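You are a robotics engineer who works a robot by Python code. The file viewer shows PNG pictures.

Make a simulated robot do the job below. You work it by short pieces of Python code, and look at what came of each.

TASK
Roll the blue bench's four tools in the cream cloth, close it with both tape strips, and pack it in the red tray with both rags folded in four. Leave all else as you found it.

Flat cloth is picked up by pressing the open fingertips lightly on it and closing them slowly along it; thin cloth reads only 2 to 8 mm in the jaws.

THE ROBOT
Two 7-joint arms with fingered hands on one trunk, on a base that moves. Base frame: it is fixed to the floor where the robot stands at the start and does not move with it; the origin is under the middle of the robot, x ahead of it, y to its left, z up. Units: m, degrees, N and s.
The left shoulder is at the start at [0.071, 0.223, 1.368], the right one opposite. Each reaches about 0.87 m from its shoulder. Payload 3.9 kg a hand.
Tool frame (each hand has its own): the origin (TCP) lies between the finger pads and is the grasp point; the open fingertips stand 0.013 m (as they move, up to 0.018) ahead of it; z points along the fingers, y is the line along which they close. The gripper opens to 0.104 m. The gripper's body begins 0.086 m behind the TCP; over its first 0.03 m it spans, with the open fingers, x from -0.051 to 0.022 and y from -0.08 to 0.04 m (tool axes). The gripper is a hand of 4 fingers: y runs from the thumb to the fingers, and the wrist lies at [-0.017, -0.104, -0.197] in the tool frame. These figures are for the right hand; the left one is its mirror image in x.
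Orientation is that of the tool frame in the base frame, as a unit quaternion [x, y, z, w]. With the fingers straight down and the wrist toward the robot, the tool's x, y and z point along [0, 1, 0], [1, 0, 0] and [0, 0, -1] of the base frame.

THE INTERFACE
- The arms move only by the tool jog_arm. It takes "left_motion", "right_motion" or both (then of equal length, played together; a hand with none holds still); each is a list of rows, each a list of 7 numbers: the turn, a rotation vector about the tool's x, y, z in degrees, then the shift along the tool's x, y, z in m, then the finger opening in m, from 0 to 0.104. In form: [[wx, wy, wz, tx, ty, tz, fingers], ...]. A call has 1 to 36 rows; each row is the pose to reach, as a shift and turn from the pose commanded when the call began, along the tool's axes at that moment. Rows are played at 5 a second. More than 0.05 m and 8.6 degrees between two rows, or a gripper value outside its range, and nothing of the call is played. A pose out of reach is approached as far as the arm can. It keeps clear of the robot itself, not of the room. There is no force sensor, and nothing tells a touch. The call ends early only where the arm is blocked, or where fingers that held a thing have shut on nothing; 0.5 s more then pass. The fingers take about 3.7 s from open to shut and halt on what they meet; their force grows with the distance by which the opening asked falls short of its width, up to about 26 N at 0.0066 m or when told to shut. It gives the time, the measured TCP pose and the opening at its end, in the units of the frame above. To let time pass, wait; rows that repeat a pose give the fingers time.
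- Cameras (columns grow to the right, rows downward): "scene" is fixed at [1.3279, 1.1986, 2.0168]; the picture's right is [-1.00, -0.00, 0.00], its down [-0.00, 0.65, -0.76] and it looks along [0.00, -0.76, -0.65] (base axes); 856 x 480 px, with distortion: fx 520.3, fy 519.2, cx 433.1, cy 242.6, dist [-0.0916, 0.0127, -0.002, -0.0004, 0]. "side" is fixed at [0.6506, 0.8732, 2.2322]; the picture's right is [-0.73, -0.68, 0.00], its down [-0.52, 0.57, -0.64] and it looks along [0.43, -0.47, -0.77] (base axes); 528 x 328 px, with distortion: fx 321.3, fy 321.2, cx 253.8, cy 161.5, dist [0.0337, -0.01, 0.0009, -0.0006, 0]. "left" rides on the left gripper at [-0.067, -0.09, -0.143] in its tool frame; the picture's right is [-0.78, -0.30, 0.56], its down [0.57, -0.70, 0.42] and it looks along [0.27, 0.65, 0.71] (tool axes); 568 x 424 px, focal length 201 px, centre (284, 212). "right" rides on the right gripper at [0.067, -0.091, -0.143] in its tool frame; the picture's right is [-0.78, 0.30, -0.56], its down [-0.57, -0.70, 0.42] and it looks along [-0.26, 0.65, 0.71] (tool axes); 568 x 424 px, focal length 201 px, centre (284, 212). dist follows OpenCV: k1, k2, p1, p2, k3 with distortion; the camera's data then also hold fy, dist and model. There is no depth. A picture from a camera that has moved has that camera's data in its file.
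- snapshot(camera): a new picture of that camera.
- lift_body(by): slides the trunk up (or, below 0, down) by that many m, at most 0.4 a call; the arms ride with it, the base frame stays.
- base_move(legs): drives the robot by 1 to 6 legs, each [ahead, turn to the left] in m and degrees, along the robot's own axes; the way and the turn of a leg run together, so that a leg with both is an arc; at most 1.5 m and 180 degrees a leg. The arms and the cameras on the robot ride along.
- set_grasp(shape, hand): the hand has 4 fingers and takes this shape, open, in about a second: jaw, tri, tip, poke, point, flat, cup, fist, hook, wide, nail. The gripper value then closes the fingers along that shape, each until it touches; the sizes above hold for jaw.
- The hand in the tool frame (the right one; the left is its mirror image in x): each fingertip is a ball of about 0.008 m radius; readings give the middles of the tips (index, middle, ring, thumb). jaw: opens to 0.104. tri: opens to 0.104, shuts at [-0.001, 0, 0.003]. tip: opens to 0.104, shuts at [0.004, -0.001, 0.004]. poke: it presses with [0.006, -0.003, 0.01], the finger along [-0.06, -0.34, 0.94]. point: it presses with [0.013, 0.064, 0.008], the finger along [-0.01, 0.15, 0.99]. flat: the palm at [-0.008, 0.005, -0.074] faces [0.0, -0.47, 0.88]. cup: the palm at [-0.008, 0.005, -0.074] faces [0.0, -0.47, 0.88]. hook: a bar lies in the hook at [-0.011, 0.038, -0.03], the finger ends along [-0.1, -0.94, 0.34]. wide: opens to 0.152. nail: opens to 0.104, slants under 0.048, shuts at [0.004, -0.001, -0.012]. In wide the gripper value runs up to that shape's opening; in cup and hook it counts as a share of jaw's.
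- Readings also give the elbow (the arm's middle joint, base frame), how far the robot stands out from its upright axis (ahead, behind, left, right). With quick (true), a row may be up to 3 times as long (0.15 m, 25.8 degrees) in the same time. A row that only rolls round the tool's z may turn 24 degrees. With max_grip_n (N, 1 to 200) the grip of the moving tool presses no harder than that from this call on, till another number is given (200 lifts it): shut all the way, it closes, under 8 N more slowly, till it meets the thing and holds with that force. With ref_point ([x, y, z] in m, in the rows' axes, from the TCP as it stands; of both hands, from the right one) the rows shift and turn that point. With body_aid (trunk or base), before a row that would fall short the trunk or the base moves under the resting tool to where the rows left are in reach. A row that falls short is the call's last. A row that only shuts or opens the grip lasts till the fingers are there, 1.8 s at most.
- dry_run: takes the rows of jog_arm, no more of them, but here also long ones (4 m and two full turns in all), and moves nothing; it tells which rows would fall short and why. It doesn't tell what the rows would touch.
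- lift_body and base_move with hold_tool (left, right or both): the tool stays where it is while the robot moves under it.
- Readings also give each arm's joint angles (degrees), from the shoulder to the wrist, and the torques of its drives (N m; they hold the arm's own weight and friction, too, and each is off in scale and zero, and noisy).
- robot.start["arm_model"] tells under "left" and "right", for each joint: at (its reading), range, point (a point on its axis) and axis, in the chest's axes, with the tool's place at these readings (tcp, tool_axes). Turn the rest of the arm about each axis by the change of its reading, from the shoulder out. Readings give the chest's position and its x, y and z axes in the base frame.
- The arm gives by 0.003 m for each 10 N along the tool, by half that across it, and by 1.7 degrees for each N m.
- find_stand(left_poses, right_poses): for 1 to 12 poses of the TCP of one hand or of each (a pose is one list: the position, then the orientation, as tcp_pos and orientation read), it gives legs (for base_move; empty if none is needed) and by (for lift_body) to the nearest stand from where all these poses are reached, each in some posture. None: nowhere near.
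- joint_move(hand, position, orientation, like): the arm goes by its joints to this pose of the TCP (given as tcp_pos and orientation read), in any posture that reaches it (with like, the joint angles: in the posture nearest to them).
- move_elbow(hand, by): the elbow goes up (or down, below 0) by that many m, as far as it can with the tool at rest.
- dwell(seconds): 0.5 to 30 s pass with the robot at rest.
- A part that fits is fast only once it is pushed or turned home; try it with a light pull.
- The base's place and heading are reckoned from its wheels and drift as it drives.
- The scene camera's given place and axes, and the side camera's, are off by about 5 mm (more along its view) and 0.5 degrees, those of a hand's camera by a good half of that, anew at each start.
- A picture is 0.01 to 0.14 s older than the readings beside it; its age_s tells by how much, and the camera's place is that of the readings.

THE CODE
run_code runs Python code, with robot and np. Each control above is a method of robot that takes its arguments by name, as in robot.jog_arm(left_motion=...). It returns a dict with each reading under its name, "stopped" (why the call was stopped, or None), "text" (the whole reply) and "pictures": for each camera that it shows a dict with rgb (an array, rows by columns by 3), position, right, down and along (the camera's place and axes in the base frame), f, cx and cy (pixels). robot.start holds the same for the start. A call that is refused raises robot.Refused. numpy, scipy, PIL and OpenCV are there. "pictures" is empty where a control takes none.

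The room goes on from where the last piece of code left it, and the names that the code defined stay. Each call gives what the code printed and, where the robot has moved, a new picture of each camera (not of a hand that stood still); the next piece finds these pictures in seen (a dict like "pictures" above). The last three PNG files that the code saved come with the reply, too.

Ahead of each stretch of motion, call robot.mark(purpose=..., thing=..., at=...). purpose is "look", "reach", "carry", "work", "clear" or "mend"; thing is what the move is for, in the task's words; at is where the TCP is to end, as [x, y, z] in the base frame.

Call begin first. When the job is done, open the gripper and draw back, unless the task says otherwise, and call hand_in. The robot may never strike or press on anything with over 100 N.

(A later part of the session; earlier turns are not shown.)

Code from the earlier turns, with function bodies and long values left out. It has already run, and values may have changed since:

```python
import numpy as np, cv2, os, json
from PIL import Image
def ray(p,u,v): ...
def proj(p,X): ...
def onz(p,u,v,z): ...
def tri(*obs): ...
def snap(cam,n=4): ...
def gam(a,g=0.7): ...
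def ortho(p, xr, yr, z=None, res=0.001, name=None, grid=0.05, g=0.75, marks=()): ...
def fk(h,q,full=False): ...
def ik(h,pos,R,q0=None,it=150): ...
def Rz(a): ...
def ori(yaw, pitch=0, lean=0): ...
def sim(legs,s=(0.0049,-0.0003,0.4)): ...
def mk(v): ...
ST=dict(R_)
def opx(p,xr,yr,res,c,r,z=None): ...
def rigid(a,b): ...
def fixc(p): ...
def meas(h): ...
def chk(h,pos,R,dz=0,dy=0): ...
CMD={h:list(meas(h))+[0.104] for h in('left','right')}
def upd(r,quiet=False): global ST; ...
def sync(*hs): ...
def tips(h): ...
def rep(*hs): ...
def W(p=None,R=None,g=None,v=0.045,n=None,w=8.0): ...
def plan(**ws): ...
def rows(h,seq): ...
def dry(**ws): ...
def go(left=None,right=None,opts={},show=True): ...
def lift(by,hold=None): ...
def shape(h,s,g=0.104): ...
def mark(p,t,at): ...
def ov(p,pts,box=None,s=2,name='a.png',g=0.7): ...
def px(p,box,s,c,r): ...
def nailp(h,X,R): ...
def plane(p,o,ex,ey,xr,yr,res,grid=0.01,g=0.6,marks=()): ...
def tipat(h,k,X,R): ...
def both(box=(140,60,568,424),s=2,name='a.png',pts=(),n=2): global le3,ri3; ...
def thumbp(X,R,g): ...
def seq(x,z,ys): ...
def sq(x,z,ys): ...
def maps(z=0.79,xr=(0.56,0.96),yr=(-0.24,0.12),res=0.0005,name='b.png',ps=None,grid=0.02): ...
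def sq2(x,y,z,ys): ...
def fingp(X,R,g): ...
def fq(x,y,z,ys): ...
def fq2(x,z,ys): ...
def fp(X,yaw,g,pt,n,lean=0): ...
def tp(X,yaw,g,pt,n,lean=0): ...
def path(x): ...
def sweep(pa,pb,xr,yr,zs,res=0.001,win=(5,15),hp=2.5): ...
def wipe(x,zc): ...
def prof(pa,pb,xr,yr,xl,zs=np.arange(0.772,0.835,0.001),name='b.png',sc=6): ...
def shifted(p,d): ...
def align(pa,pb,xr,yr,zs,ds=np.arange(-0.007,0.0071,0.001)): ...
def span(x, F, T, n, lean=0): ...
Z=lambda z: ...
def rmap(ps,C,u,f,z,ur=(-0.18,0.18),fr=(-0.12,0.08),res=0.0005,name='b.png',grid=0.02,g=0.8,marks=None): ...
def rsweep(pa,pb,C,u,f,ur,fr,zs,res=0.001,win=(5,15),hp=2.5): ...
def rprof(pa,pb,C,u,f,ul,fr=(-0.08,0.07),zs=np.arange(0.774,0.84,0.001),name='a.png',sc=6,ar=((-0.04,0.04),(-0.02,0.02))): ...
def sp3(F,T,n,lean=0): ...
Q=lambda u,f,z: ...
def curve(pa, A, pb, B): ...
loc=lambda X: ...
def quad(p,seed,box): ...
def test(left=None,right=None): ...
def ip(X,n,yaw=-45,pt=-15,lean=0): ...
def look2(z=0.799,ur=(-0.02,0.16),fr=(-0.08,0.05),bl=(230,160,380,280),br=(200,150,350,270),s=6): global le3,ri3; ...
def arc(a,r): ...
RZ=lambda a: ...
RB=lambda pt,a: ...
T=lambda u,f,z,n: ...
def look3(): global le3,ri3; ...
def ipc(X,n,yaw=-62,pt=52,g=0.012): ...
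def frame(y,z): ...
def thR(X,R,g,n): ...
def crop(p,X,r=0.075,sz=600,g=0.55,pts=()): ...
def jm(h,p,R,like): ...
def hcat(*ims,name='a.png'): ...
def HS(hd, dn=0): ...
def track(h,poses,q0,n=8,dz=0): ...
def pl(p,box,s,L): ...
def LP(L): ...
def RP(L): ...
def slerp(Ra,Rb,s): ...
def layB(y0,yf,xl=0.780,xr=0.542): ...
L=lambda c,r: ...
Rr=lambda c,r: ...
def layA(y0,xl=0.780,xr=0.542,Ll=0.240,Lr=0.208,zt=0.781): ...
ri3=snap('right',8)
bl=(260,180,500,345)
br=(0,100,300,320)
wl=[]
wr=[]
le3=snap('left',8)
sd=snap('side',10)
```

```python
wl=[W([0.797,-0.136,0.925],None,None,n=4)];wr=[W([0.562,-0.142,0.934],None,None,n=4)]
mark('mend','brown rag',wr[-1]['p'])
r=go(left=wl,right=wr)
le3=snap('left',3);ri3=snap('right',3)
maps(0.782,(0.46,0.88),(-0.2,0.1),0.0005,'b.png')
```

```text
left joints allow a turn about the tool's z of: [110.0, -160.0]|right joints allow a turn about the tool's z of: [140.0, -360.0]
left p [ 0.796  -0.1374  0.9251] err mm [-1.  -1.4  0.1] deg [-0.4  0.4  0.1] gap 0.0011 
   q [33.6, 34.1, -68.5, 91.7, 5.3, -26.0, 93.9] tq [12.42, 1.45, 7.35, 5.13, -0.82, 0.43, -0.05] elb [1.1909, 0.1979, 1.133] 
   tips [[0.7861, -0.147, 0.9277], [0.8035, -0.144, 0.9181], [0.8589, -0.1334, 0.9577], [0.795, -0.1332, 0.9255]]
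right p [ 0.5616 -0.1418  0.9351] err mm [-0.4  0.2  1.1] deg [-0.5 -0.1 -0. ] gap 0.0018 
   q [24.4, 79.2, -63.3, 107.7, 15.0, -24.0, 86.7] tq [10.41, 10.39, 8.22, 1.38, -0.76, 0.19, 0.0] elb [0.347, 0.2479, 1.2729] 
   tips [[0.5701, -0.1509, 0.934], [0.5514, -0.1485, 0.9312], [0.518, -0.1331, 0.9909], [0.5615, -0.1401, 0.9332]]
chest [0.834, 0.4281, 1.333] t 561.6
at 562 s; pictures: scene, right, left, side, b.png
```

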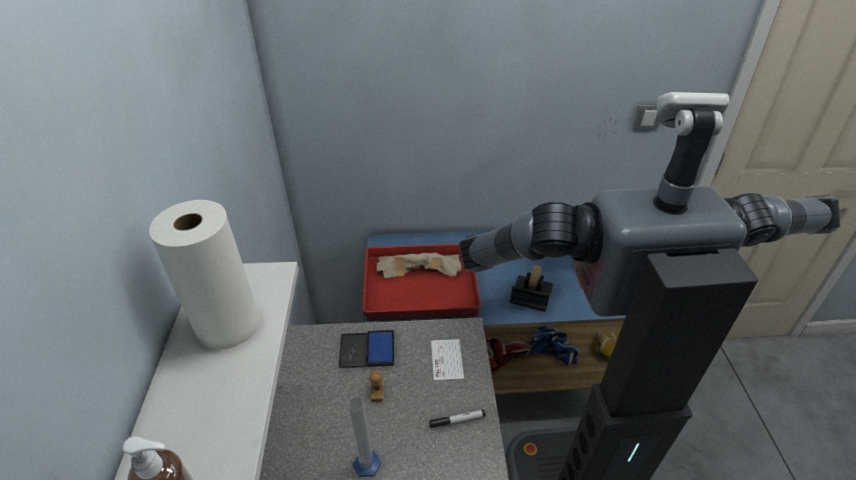

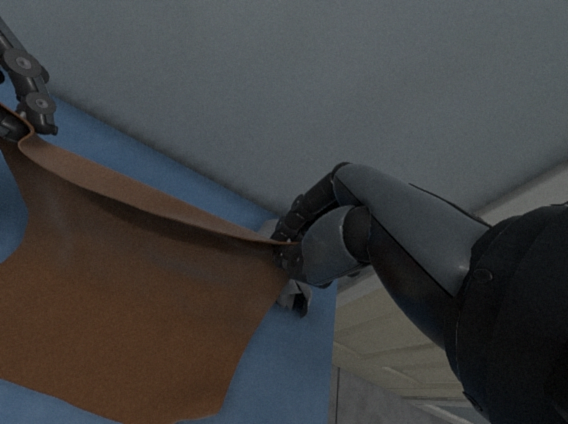

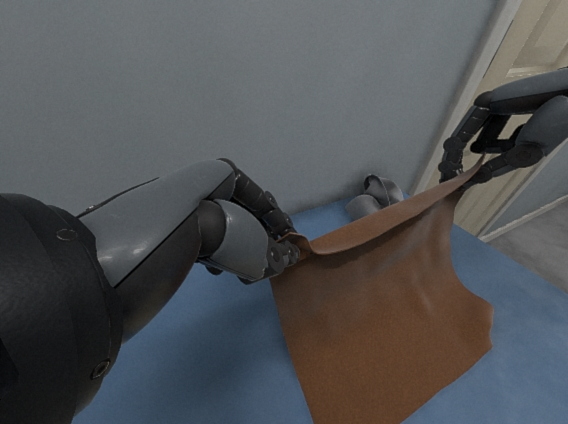

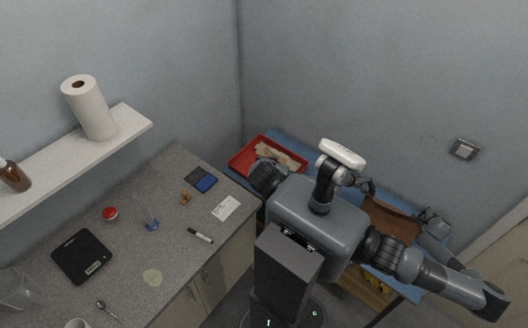

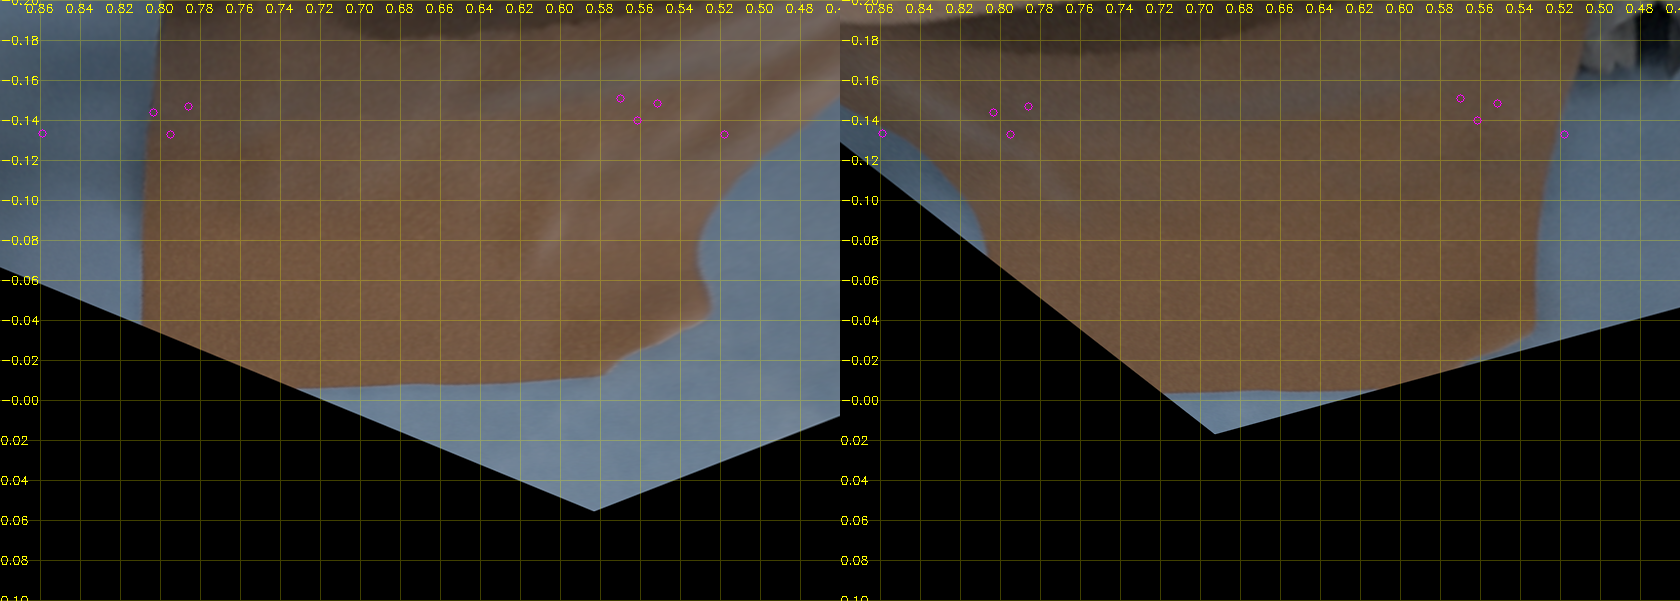

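```python
wl=[W([0.812,-0.166,0.923],None,None,n=5)];wr=[W([0.577,-0.173,0.933],None,None,n=5)]
mark('mend','brown rag',wr[-1]['p'])
r=go(left=wl,right=wr)
le3=snap('left',3);ri3=snap('right',3)
maps(0.782,(0.46,0.88),(-0.25,0.05),0.0005,'b.png')
```

```text
left joints allow a turn about the tool's z of: [90.0, -140.0]|right joints allow a turn about the tool's z of: [140.0, -360.0]
left p [ 0.811  -0.1668  0.9239] err mm [-1.  -0.8  0.9] deg [-0.4  0.4  0.1] gap 0.0011 
   q [37.4, 34.4, -69.4, 86.7, 10.7, -22.1, 91.8] tq [12.6, 1.47, 7.82, 4.65, -0.93, 0.46, -0.04] elb [1.1901, 0.1821, 1.145] 
   tips [[0.8011, -0.1764, 0.9265], [0.8185, -0.1734, 0.9169], [0.8739, -0.1628, 0.9565], [0.81, -0.1626, 0.9243]]
right p [ 0.5767 -0.1736  0.9339] err mm [-0.3 -0.6  0.9] deg [-0.5 -0.1  0.1] gap 0.0018 
   q [30.6, 74.1, -66.1, 102.9, 20.3, -25.7, 82.3] tq [11.93, 10.07, 8.59, 1.9, -0.88, 0.17, 0.02] elb [0.3603, 0.2219, 1.26] 
   tips [[0.5852, -0.1827, 0.9328], [0.5665, -0.1803, 0.93], [0.5331, -0.165, 0.9897], [0.5766, -0.1719, 0.932]]
chest [0.8338, 0.4283, 1.333] t 563.2
at 563 s; pictures: scene, right, left, side, b.png
```

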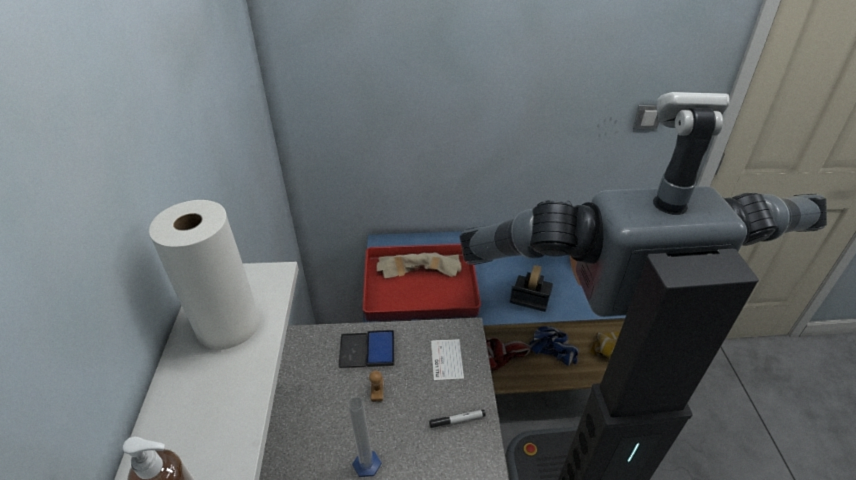

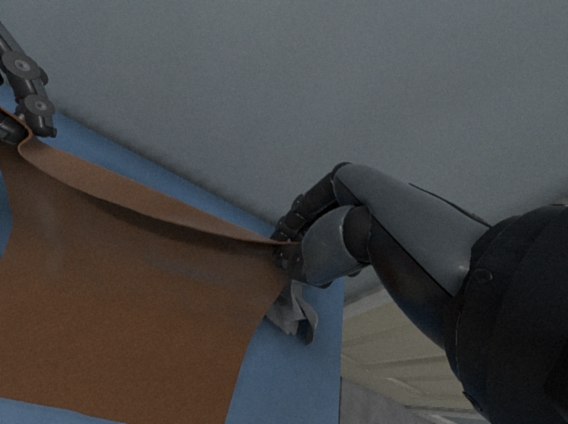

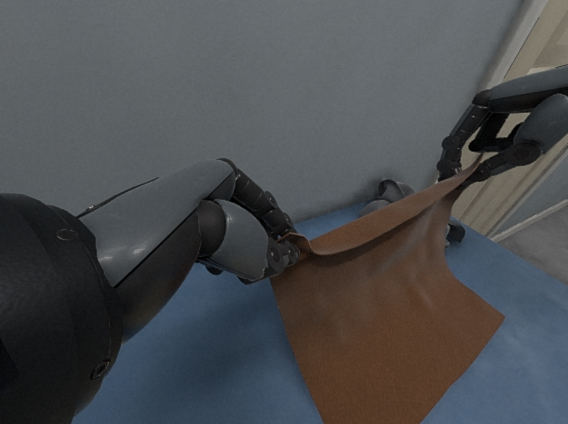

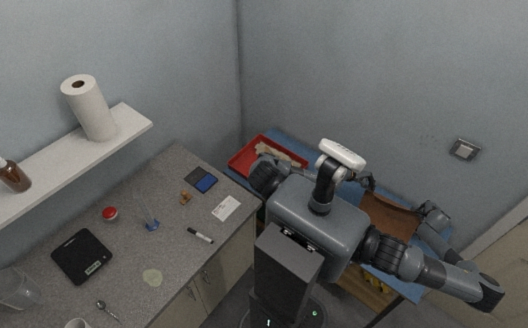

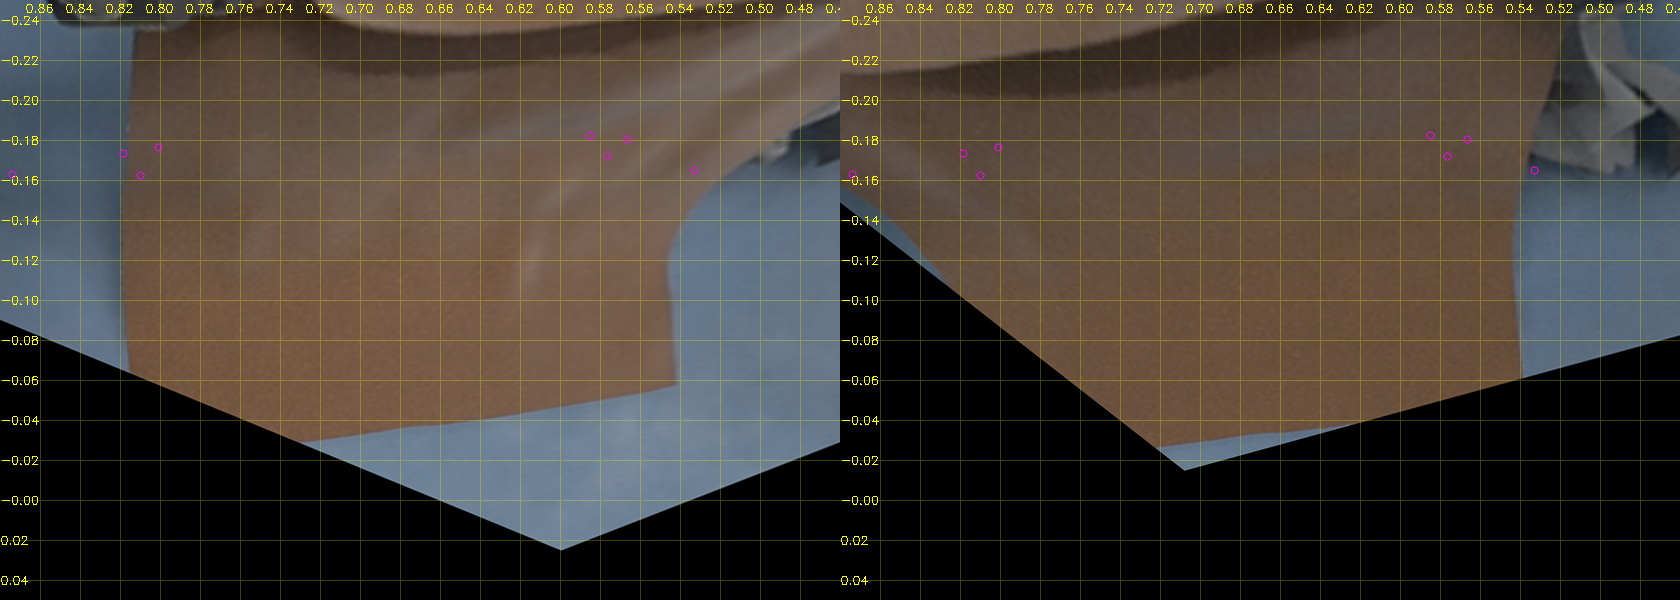

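```python
pL=[(0.812,-0.158,0.897),(0.808,-0.125,0.878),(0.802,-0.085,0.856),(0.797,-0.050,0.830),(0.7955,-0.036,0.812)]
pR=[(0.578,-0.188,0.895),(0.574,-0.165,0.870),(0.568,-0.128,0.850),(0.562,-0.096,0.826),(0.559,-0.082,0.809)]
ts=[0.05,0.3,0.6,0.88,1]
wl=[W(p,ori(-100-8*t,8+20*t,-36+8*t),None,n=3) for p,t in zip(pL,ts)];wr=[W(p,ori(-88+6*t,5+20*t,12-5*t),None,n=3) for p,t in zip(pR,ts)]
if test(left=wl,right=wr):
    mark('work','brown rag',wr[-1]['p'])
    r=go(left=wl,right=wr)
    both((0,0,568,424),1.45,'a.png',n=3)
    maps(0.782,(0.46,0.88),(-0.25,0.05),0.0005,'b.png')
```

```text
ok
left joints allow a turn about the tool's z of: [330.0, 0.0]|right joints allow a turn about the tool's z of: [90.0, -280.0]
left p [ 0.7915 -0.0371  0.8116] err mm [-4.  -1.1 -0.4] deg [-0.4  0.3  0.1] gap 0.0011 
   q [-14.8, -4.8, -29.1, 73.9, -56.0, 6.5, 73.0] tq [3.24, -3.3, 1.49, 7.15, -0.34, -0.09, -0.13] elb [1.0188, 0.415, 1.0491] 
   tips [[0.7818, -0.046, 0.8166], [0.7997, -0.0451, 0.8075], [0.8518, -0.0194, 0.8447], [0.7903, -0.0331, 0.8106]]
right p [ 0.5601 -0.0811  0.8086] err mm [ 1.1  0.9 -0.4] deg [-0.1 -0.3 -0. ] gap 0.0014 
   q [-17.3, 26.5, -14.1, 83.1, -46.5, 3.5, 77.0] tq [4.29, 6.67, 7.18, 5.64, -0.07, -0.68, -0.21] elb [0.491, 0.405, 1.077] 
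   tips [[0.5682, -0.0884, 0.8109], [0.55, -0.0872, 0.8083], [0.5186, -0.0556, 0.8608], [0.5592, -0.0788, 0.8063]]
chest [0.8336, 0.4285, 1.3335] t 566.9
at 567 s; pictures: scene, right, left, side, a.png, b.png
```

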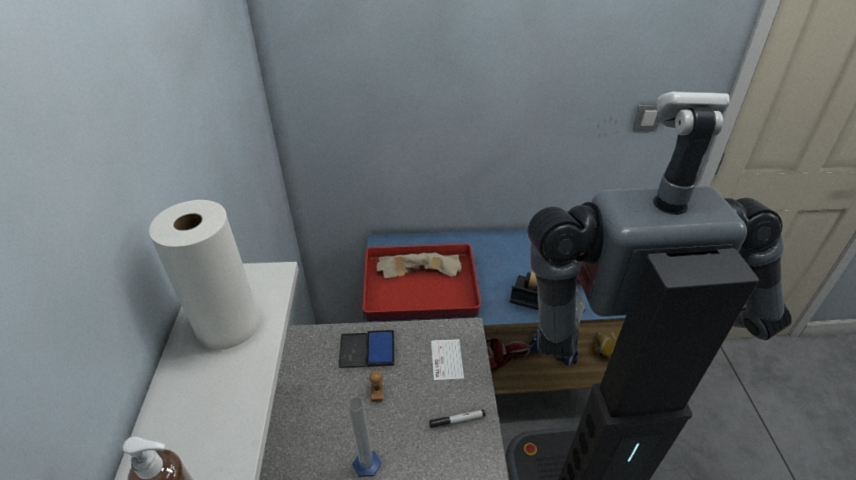

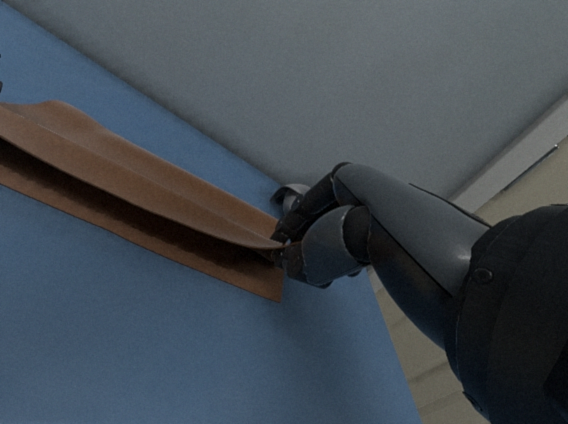

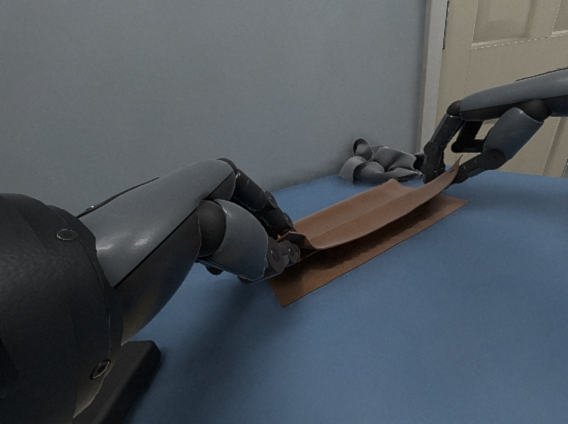

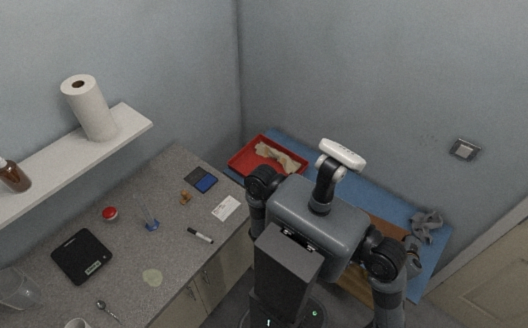

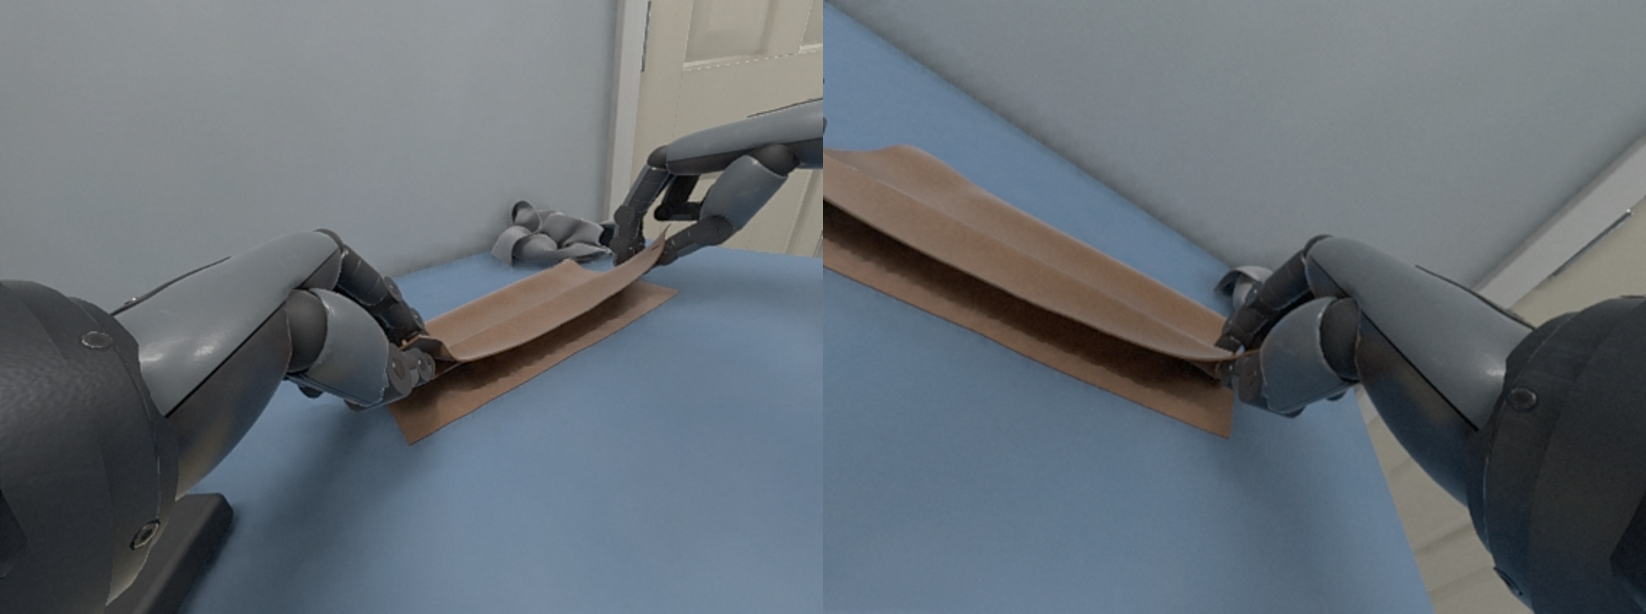

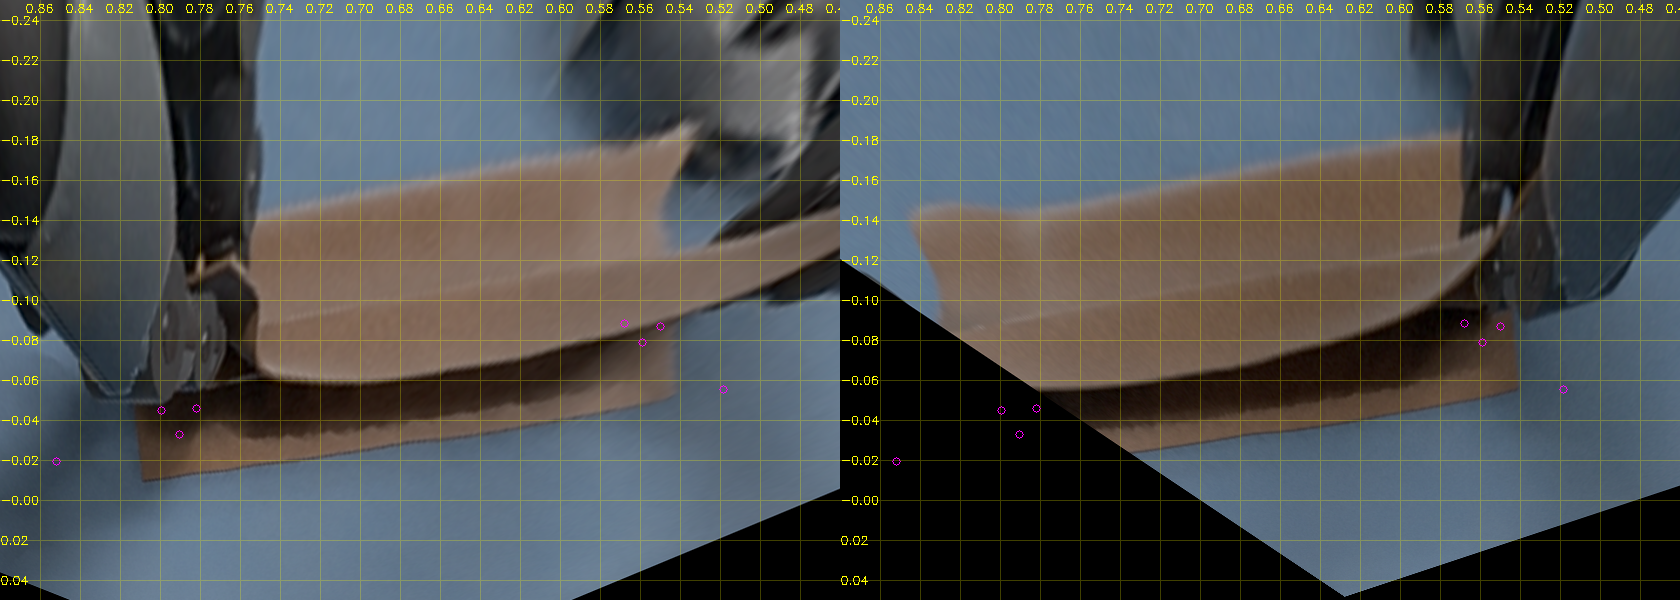

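```python
pl_=CMD['left'][0].copy();pr_=CMD['right'][0].copy()
wl=[W(pl_+[0.001,0.003,-0.009],None,None,n=2),W(None,None,0.022,n=1),W(n=1)]
wr=[W(pr_+[0.0,0.002,-0.008],None,None,n=2),W(None,None,0.022,n=1),W(n=1)]
mark('work','brown rag',wr[0]['p'])
r=go(left=wl,right=wr,show=False)
wl=[W(pl_+[0.012,0.028,-0.007],ori(-108,26,-24),0.026,n=3),W(pl_+[0.022,0.05,0.012],ori(-104,18,-15),0.03,n=3),W(pl_+[0.02,0.04,0.07],ori(-95,5,-5),0.04,n=3)]
wr=[W(pr_+[-0.018,0.026,-0.006],None,0.026,n=3),W(pr_+[-0.035,0.05,0.012],ori(-82,18,7),0.03,n=3),W(pr_+[-0.035,0.04,0.07],ori(-80,8,7),0.04,n=3)]
if test(left=wl,right=wr):
    mark('clear','brown rag',wr[-1]['p'])
    r=go(left=wl,right=wr)
    both((0,0,568,424),1.45,'a.png',n=3)
    maps(0.784,(0.46,0.88),(-0.25,0.05),0.0005,'b.png')
```

```text
left joints allow a turn about the tool's z of: [330.0, 0.0]|right joints allow a turn about the tool's z of: [80.0, -280.0]
ok
left joints allow a turn about the tool's z of: [290.0, -40.0]|right joints allow a turn about the tool's z of: [140.0, -320.0]
left p [0.814  0.0027 0.8813] err mm [-1.5 -1.3 -0.7] deg [-0.1  0.2  0.1] gap 0.0392 
   q [-2.2, 12.7, -56.3, 104.8, -26.0, -63.1, 57.7] tq [5.38, -5.02, 1.98, 7.8, -1.17, 0.58, 0.0] elb [1.1001, 0.3671, 1.046] 
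   tips [[0.803, -0.0245, 0.8805], [0.8226, -0.0261, 0.8796], [0.8498, 0.0114, 0.9321], [0.8162, 0.031, 0.876]]
right p [ 0.5231 -0.0428  0.8789] err mm [-0.9 -0.8 -0.1] deg [-0.5  0.  -0.1] gap 0.0385 
   q [-6.1, 79.0, -45.4, 105.9, -23.0, -12.6, 102.3] tq [6.28, 10.04, 6.74, 2.31, -0.27, 0.06, -0.04] elb [0.3352, 0.3321, 1.256] 
   tips [[0.5373, -0.0686, 0.8803], [0.5169, -0.0731, 0.8778], [0.4847, -0.0343, 0.9276], [0.5181, -0.0158, 0.872]]
chest [0.8339, 0.4278, 1.3335] t 570.7
at 571 s; pictures: scene, right, left, side, a.png, b.png
```

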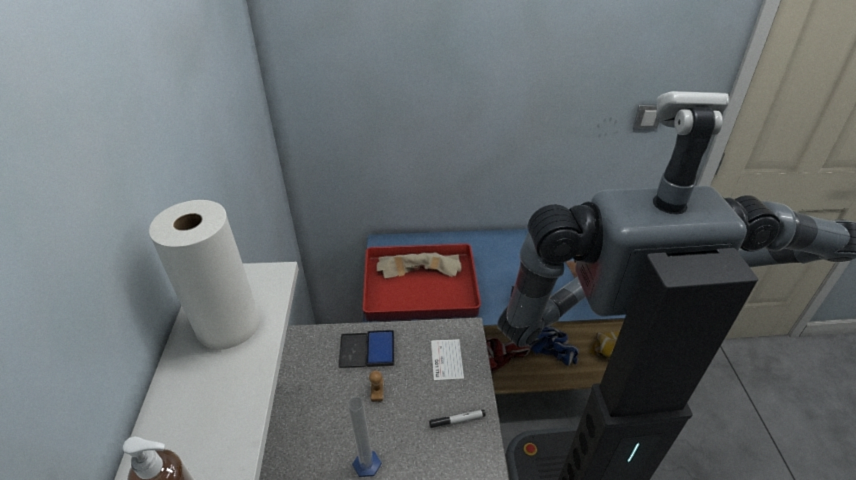

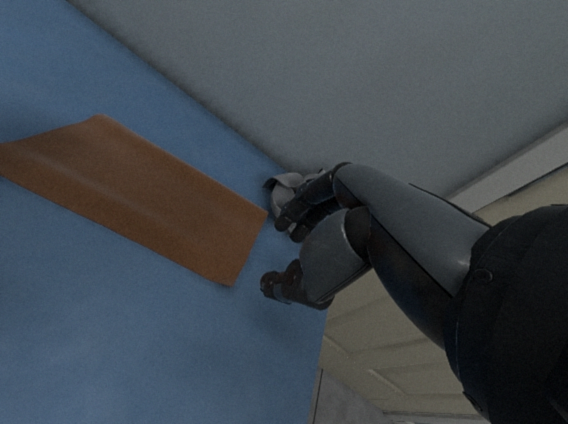

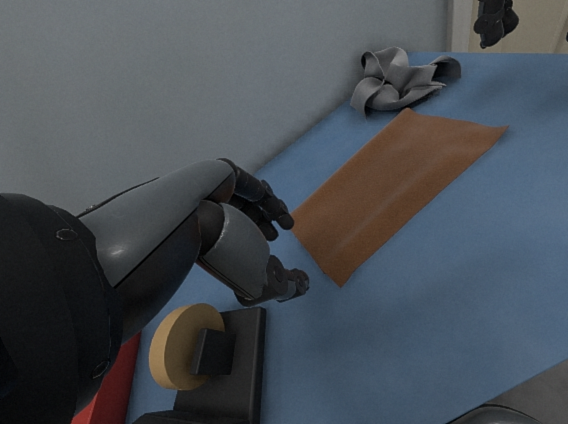

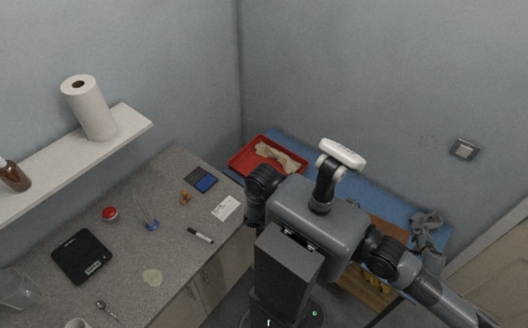

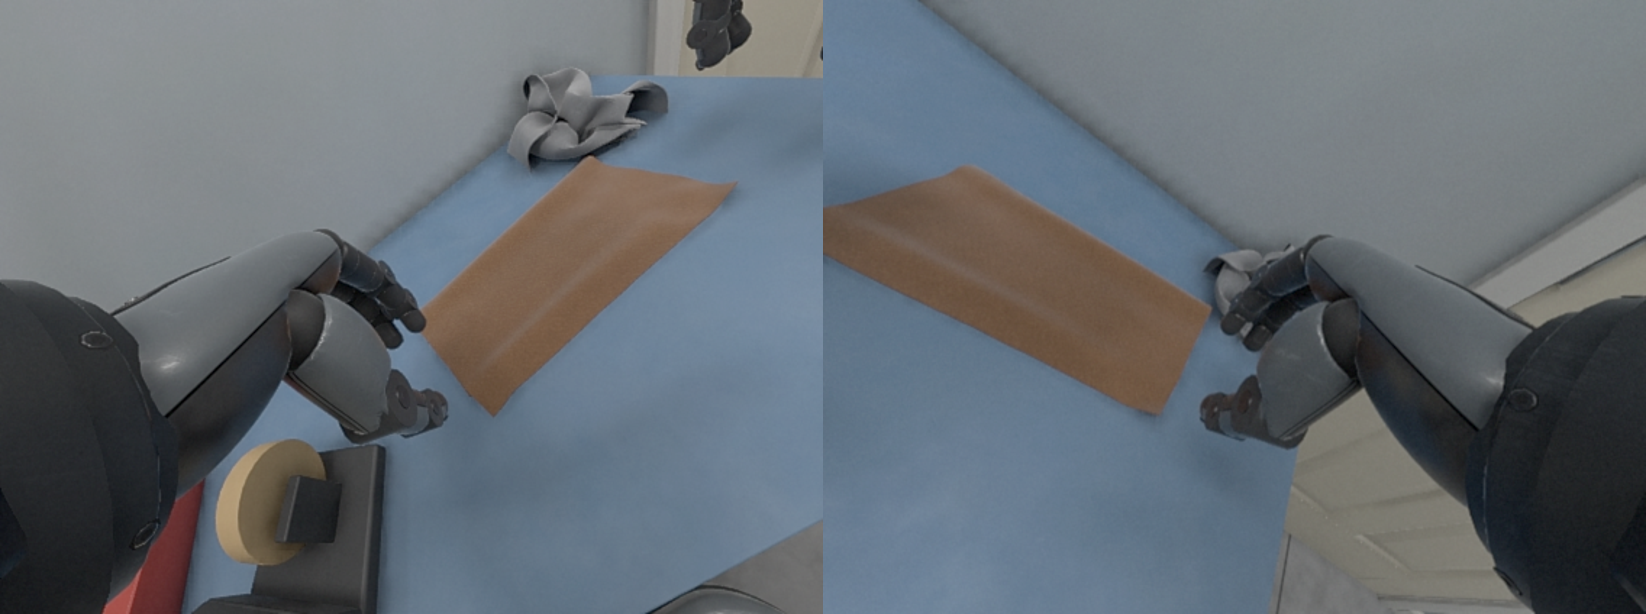

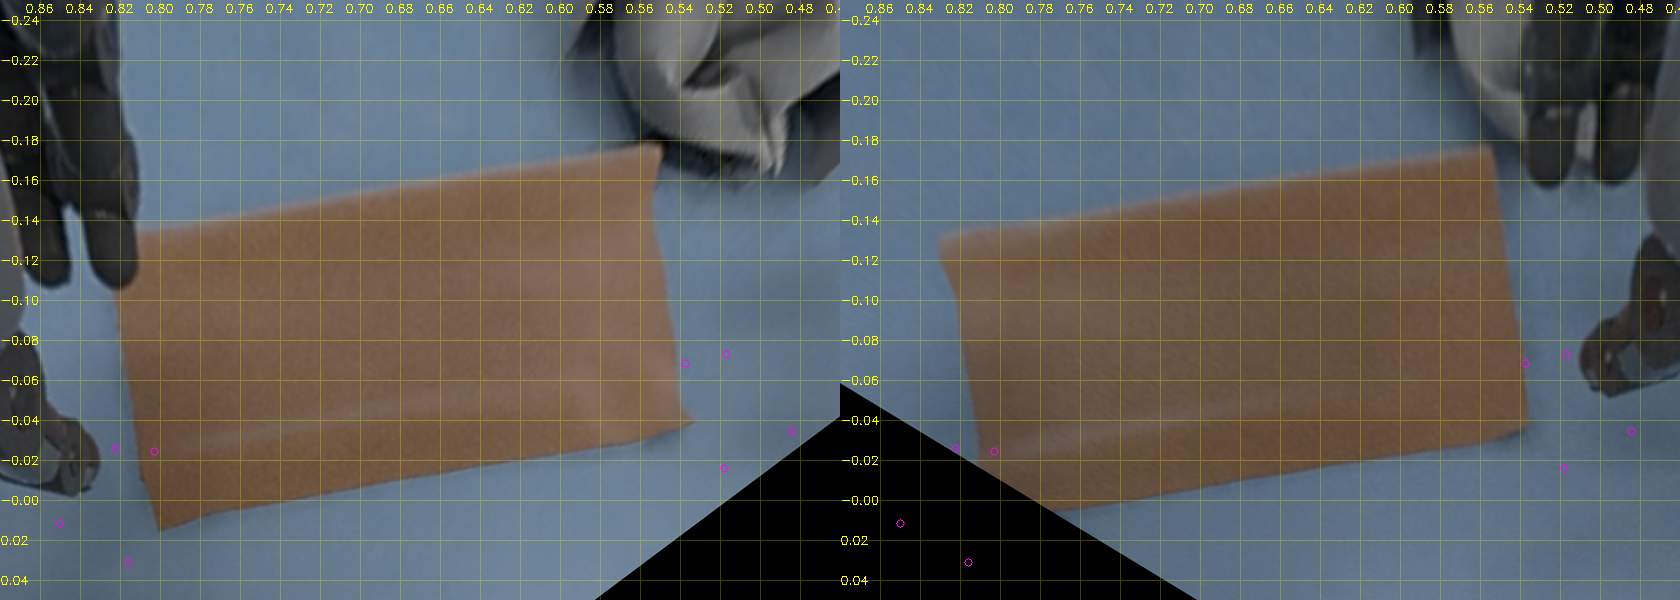

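```python
for dz in(0,-0.06):
  for p,R in[([1.48,0.02,1.07],ori(-90,0,0)),([1.48,0.02,1.07],ori(-90,10,15)),([1.35,0.02,0.92],ori(-90,0,0)),([1.48,0.02,0.80],ori(-90,0,0)),([1.48,0.02,0.80],ori(-90,10,15)),([1.47,0.02,0.80],ori(-90,15,20))]:
    print(dz,p,chk('left',p,R,dz))
```

```text
0 [1.48, 0.02, 1.07] (array([-33.,  80.,  27.,  96.,  92., -50., -15.]), 0.0, array([1.34, 0.44, 1.3 ]))
0 [1.48, 0.02, 1.07] (array([-60.,  85.,  34., 108.,  69., -19.,   4.]), 0.0, array([1.33, 0.47, 1.36]))
0 [1.35, 0.02, 0.92] (array([-28.,  83., -11., 109.,  51., -21.,  29.]), 0.0, array([1.34, 0.43, 1.3 ]))
0 [1.48, 0.02, 0.8] (array([ 27.,  76., -94.,  59.,  45.,  21.,  53.]), 0.0, array([1.33, 0.3 , 1.26]))
0 [1.48, 0.02, 0.8] (array([-11.,  59., -25.,  62.,  -1.,   7.,  48.]), 0.0, array([1.3 , 0.4 , 1.17]))
0 [1.47, 0.02, 0.8] (array([-15.,  46.,  -8.,  61., -23.,  10.,  48.]), 0.0, array([1.26, 0.42, 1.13]))
-0.06 [1.48, 0.02, 1.07] (array([-15.,  63.,  36.,  98.,  75., -76., -15.]), 0.0, array([1.32, 0.41, 1.16]))
-0.06 [1.48, 0.02, 1.07] (array([-29.,  59.,  38., 111.,  65., -57., -15.]), 0.0, array([1.31, 0.47, 1.16]))
-0.06 [1.35, 0.02, 0.92] (array([-38.,  79.,  10., 116.,  61., -32.,  18.]), 0.0, array([1.34, 0.45, 1.24]))
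-0.06 [1.48, 0.02, 0.8] (array([ 33.,  88., -98.,  73.,  46.,  18.,  53.]), 0.0, array([1.35, 0.31, 1.26]))
-0.06 [1.48, 0.02, 0.8] (array([-18.,  69., -22.,  77.,   9.,   1.,  46.]), 0.0, array([1.32, 0.42, 1.16]))
-0.06 [1.47, 0.02, 0.8] (array([-22.,  58.,  -9.,  76., -12.,   3.,  50.]), 0.0, array([1.3 , 0.45, 1.12]))
at 571 s; pictures: none, as the robot has not moved
```

```python
RP_=ori(-81,0,0);c=np.array([0.796,-0.064,0])
mark('reach','brown rag',c+Z(0.79))
r=go(left=[W(c+Z(0.815),RP_,0.05,n=4),W(c+Z(0.795),RP_,0.05,n=2),W(c+Z(0.789),RP_,0.05,n=2)],opts=dict(max_grip_n=20))
r=go(left=[W(c+Z(0.789),RP_,0.02,n=7)])
both((140,60,568,424),1.9,'a.png',n=3)
```

```text
left joints allow a turn about the tool's z of: [80.0, -10.0]
left p [ 0.7948 -0.0664  0.7909] err mm [-1.2 -2.4  1.9] deg [-0.4  0.2  0.1] gap 0.0493 
   q [17.2, 2.2, -60.2, 69.5, -21.7, -64.3, 79.9] tq [8.16, -5.9, 2.43, 5.97, -0.77, 0.23, 0.05] elb [1.0449, 0.268, 1.061] 
   tips [[0.7895, -0.1003, 0.7876], [0.8109, -0.0972, 0.7875], [0.8237, -0.0545, 0.8453], [0.7904, -0.0328, 0.7875]]
chest [0.8341, 0.4293, 1.3338] t 572.6
left joints allow a turn about the tool's z of: [80.0, -10.0]
left p [ 0.7944 -0.0662  0.7902] err mm [-1.6 -2.2  1.2] deg [-0.2  0.2  0.1] gap 0.0144 
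   q [17.2, 2.2, -60.2, 69.4, -21.6, -64.3, 79.9] tq [8.11, -5.22, 2.58, 6.25, -0.86, 0.02, -0.04] elb [1.0449, 0.268, 1.061] 
   tips [[0.7888, -0.0826, 0.7869], [0.8081, -0.0787, 0.7873], [0.8243, -0.0562, 0.853], [0.7915, -0.0552, 0.7881]]
chest [0.8338, 0.4285, 1.3339] t 575.3
at 576 s; pictures: scene, left, side, a.png
```

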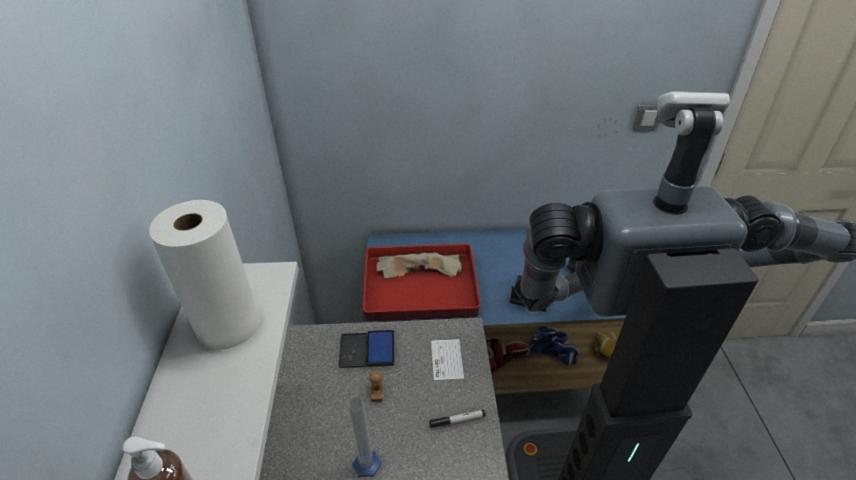

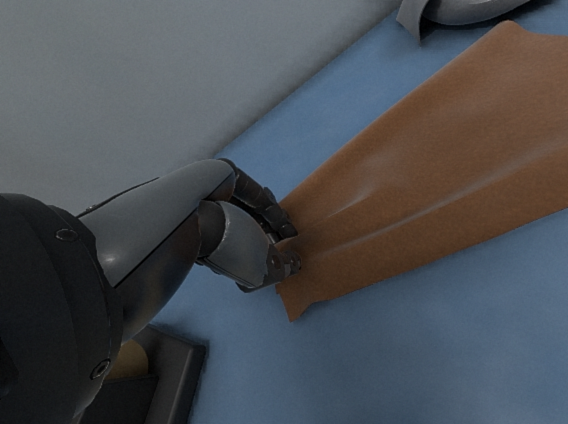

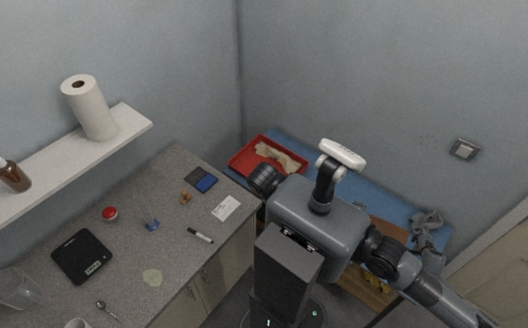

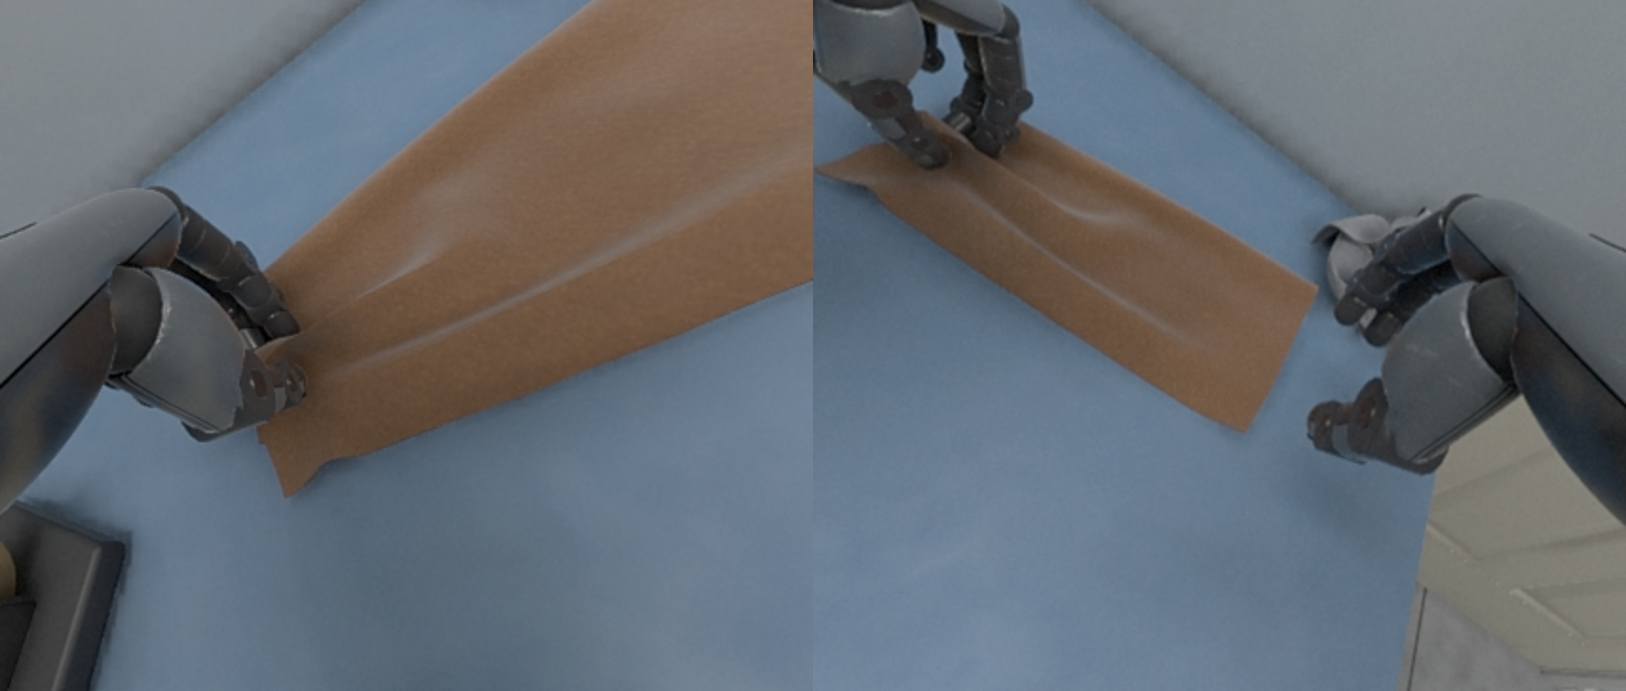

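```python
r=go(left=[W(c+Z(0.7895),RP_,0.008,n=2),W(None,None,0.0,n=1),W(n=2)],opts=dict(max_grip_n=20))
mark('carry','brown rag',c+Z(0.84))
r=go(left=[W(c+Z(0.80),RP_,None,n=2),W(c+[-0.012,0,0.845],RP_,None,n=4)])
both((140,60,568,424),1.9,'a.png',n=3)
```

```text
left joints allow a turn about the tool's z of: [80.0, -10.0]
left p [ 0.7945 -0.0664  0.7909] err mm [-1.5 -2.4  1.4] deg [-0.2  0.2  0.1] gap 0.0065 
   q [17.2, 2.2, -60.2, 69.6, -21.6, -64.4, 79.8] tq [7.65, -5.16, 2.55, 6.27, -0.83, 0.04, -0.02] elb [1.0449, 0.268, 1.061] 
   tips [[0.7876, -0.0783, 0.7879], [0.8059, -0.0739, 0.7882], [0.823, -0.0566, 0.8546], [0.792, -0.0608, 0.7892]]
chest [0.8338, 0.4285, 1.3339] t 577.2
left joints allow a turn about the tool's z of: [160.0, -10.0]
left p [ 0.7825 -0.0655  0.8454] err mm [-1.5 -1.5  0.4] deg [-0.1  0.3  0.1] gap 0.0061 
   q [16.7, 1.6, -58.3, 78.9, -20.7, -72.7, 74.4] tq [9.36, -6.39, 2.82, 7.55, -1.21, 0.21, 0.01] elb [1.0428, 0.2689, 1.06] 
   tips [[0.7762, -0.0772, 0.841], [0.7939, -0.073, 0.8427], [0.8111, -0.0558, 0.909], [0.78, -0.0599, 0.8437]]
chest [0.8337, 0.4283, 1.3338] t 578.8
at 579 s; pictures: scene, left, side, a.png
```

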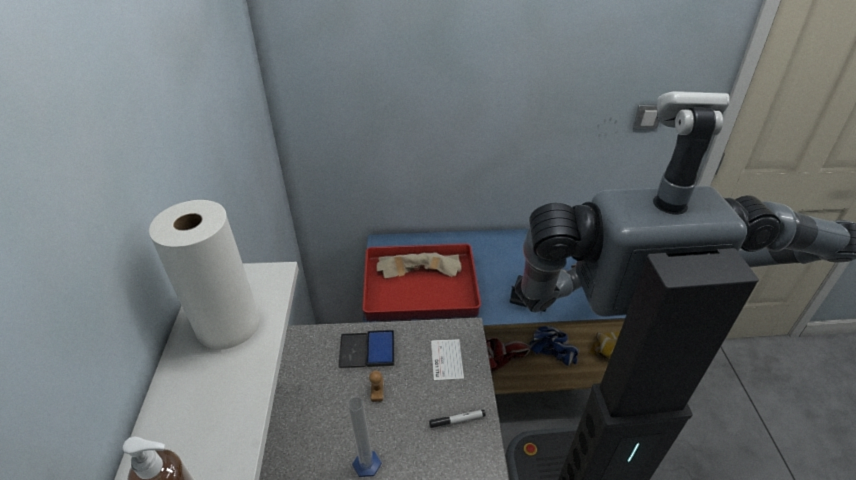

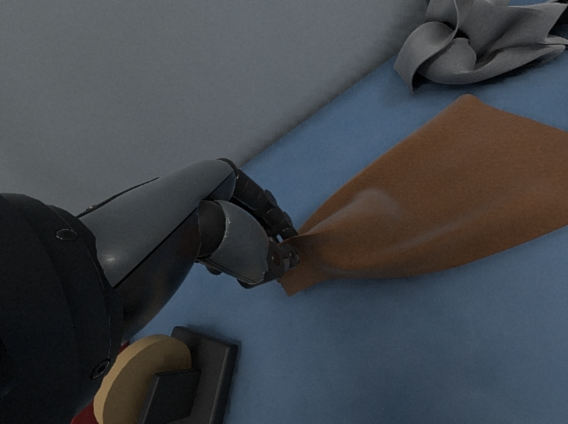

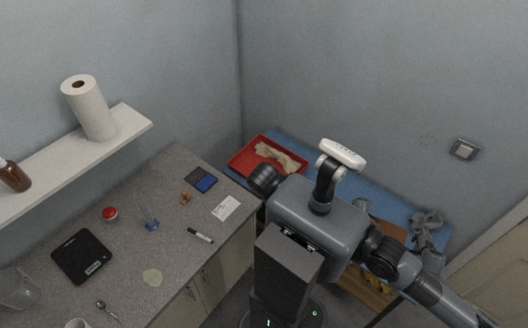

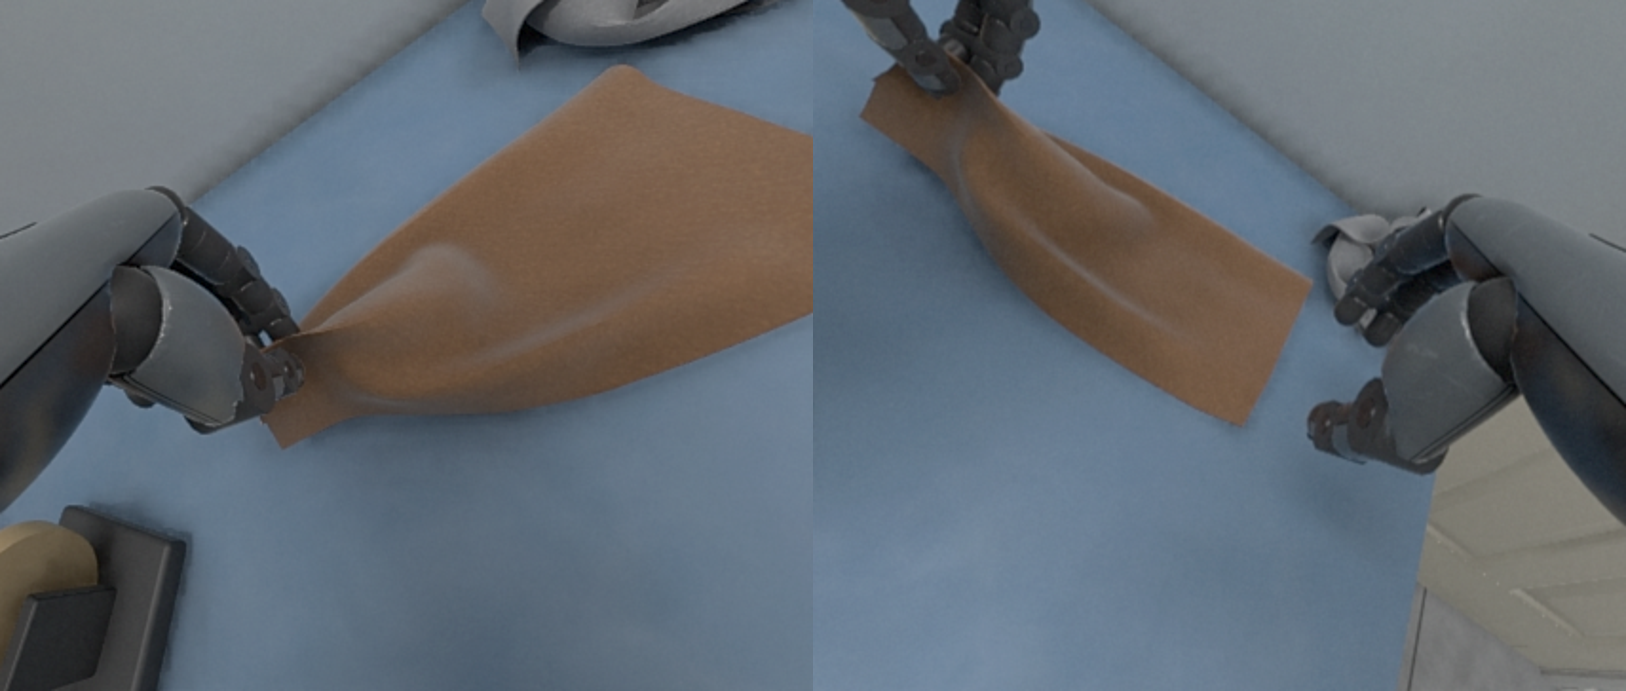

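```python
wl=[W([0.765,-0.068,0.93],ori(-81,3,10),None,n=4),W([0.755,-0.07,1.02],ori(-82,10,20),None,n=4),W([0.79,-0.07,1.11],ori(-84,18,28),None,n=4),W([0.84,-0.065,1.15],ori(-86,20,30),None,n=3)]
for t in track('left',[meas('left')]+[(w['p'],w['R']) for w in wl]+[(np.array([1.1,-0.03,1.16]),ori(-90,20,30)),(np.array([1.45,0.02,1.12]),ori(-90,15,30))],ST['left_joint angles']): print(t)
test(left=wl)
```

```text
Traceback (most recent call last):
  File "code242", line 2, in <module>
    for t in track('left',[meas('left')]+[(w['p'],w['R']) for w in wl]+[(np.array([1.1,-0.03,1.16]),ori(-90,20,30)),(np.array([1.45,0.02,1.12]),ori(-90,15,30))],ST['left_joint angles']): print(t)
             ~~~~~^^^^^^^^^^^^^^^^^^^^^^^^^^^^^^^^^^^^^^^^^^^^^^^^^^^^^^^^^^^^^^^^^^^^^^^^^^^^^^^^^^^^^^^^^^^^^^^^^^^^^^^^^^^^^^^^^^^^^^^^^^^^^^^^^^^^^^^^^^^^^^^^^^^^^^^^^^^^^^^^^^^^^^^
  File "code193", line 7, in track
    seq=[(p,R)] if prev is None else [(prev[0]+(p-prev[0])*s,Slerp([0,1],Rot.from_matrix([prev[1],R]))(s).as_matrix()) for s in np.arange(1,n+1)/n]
                                                ~^~~~~~~~
TypeError: unsupported operand type(s) for -: 'list' and 'list'
at 579 s; pictures: none, as the robot has not moved
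```

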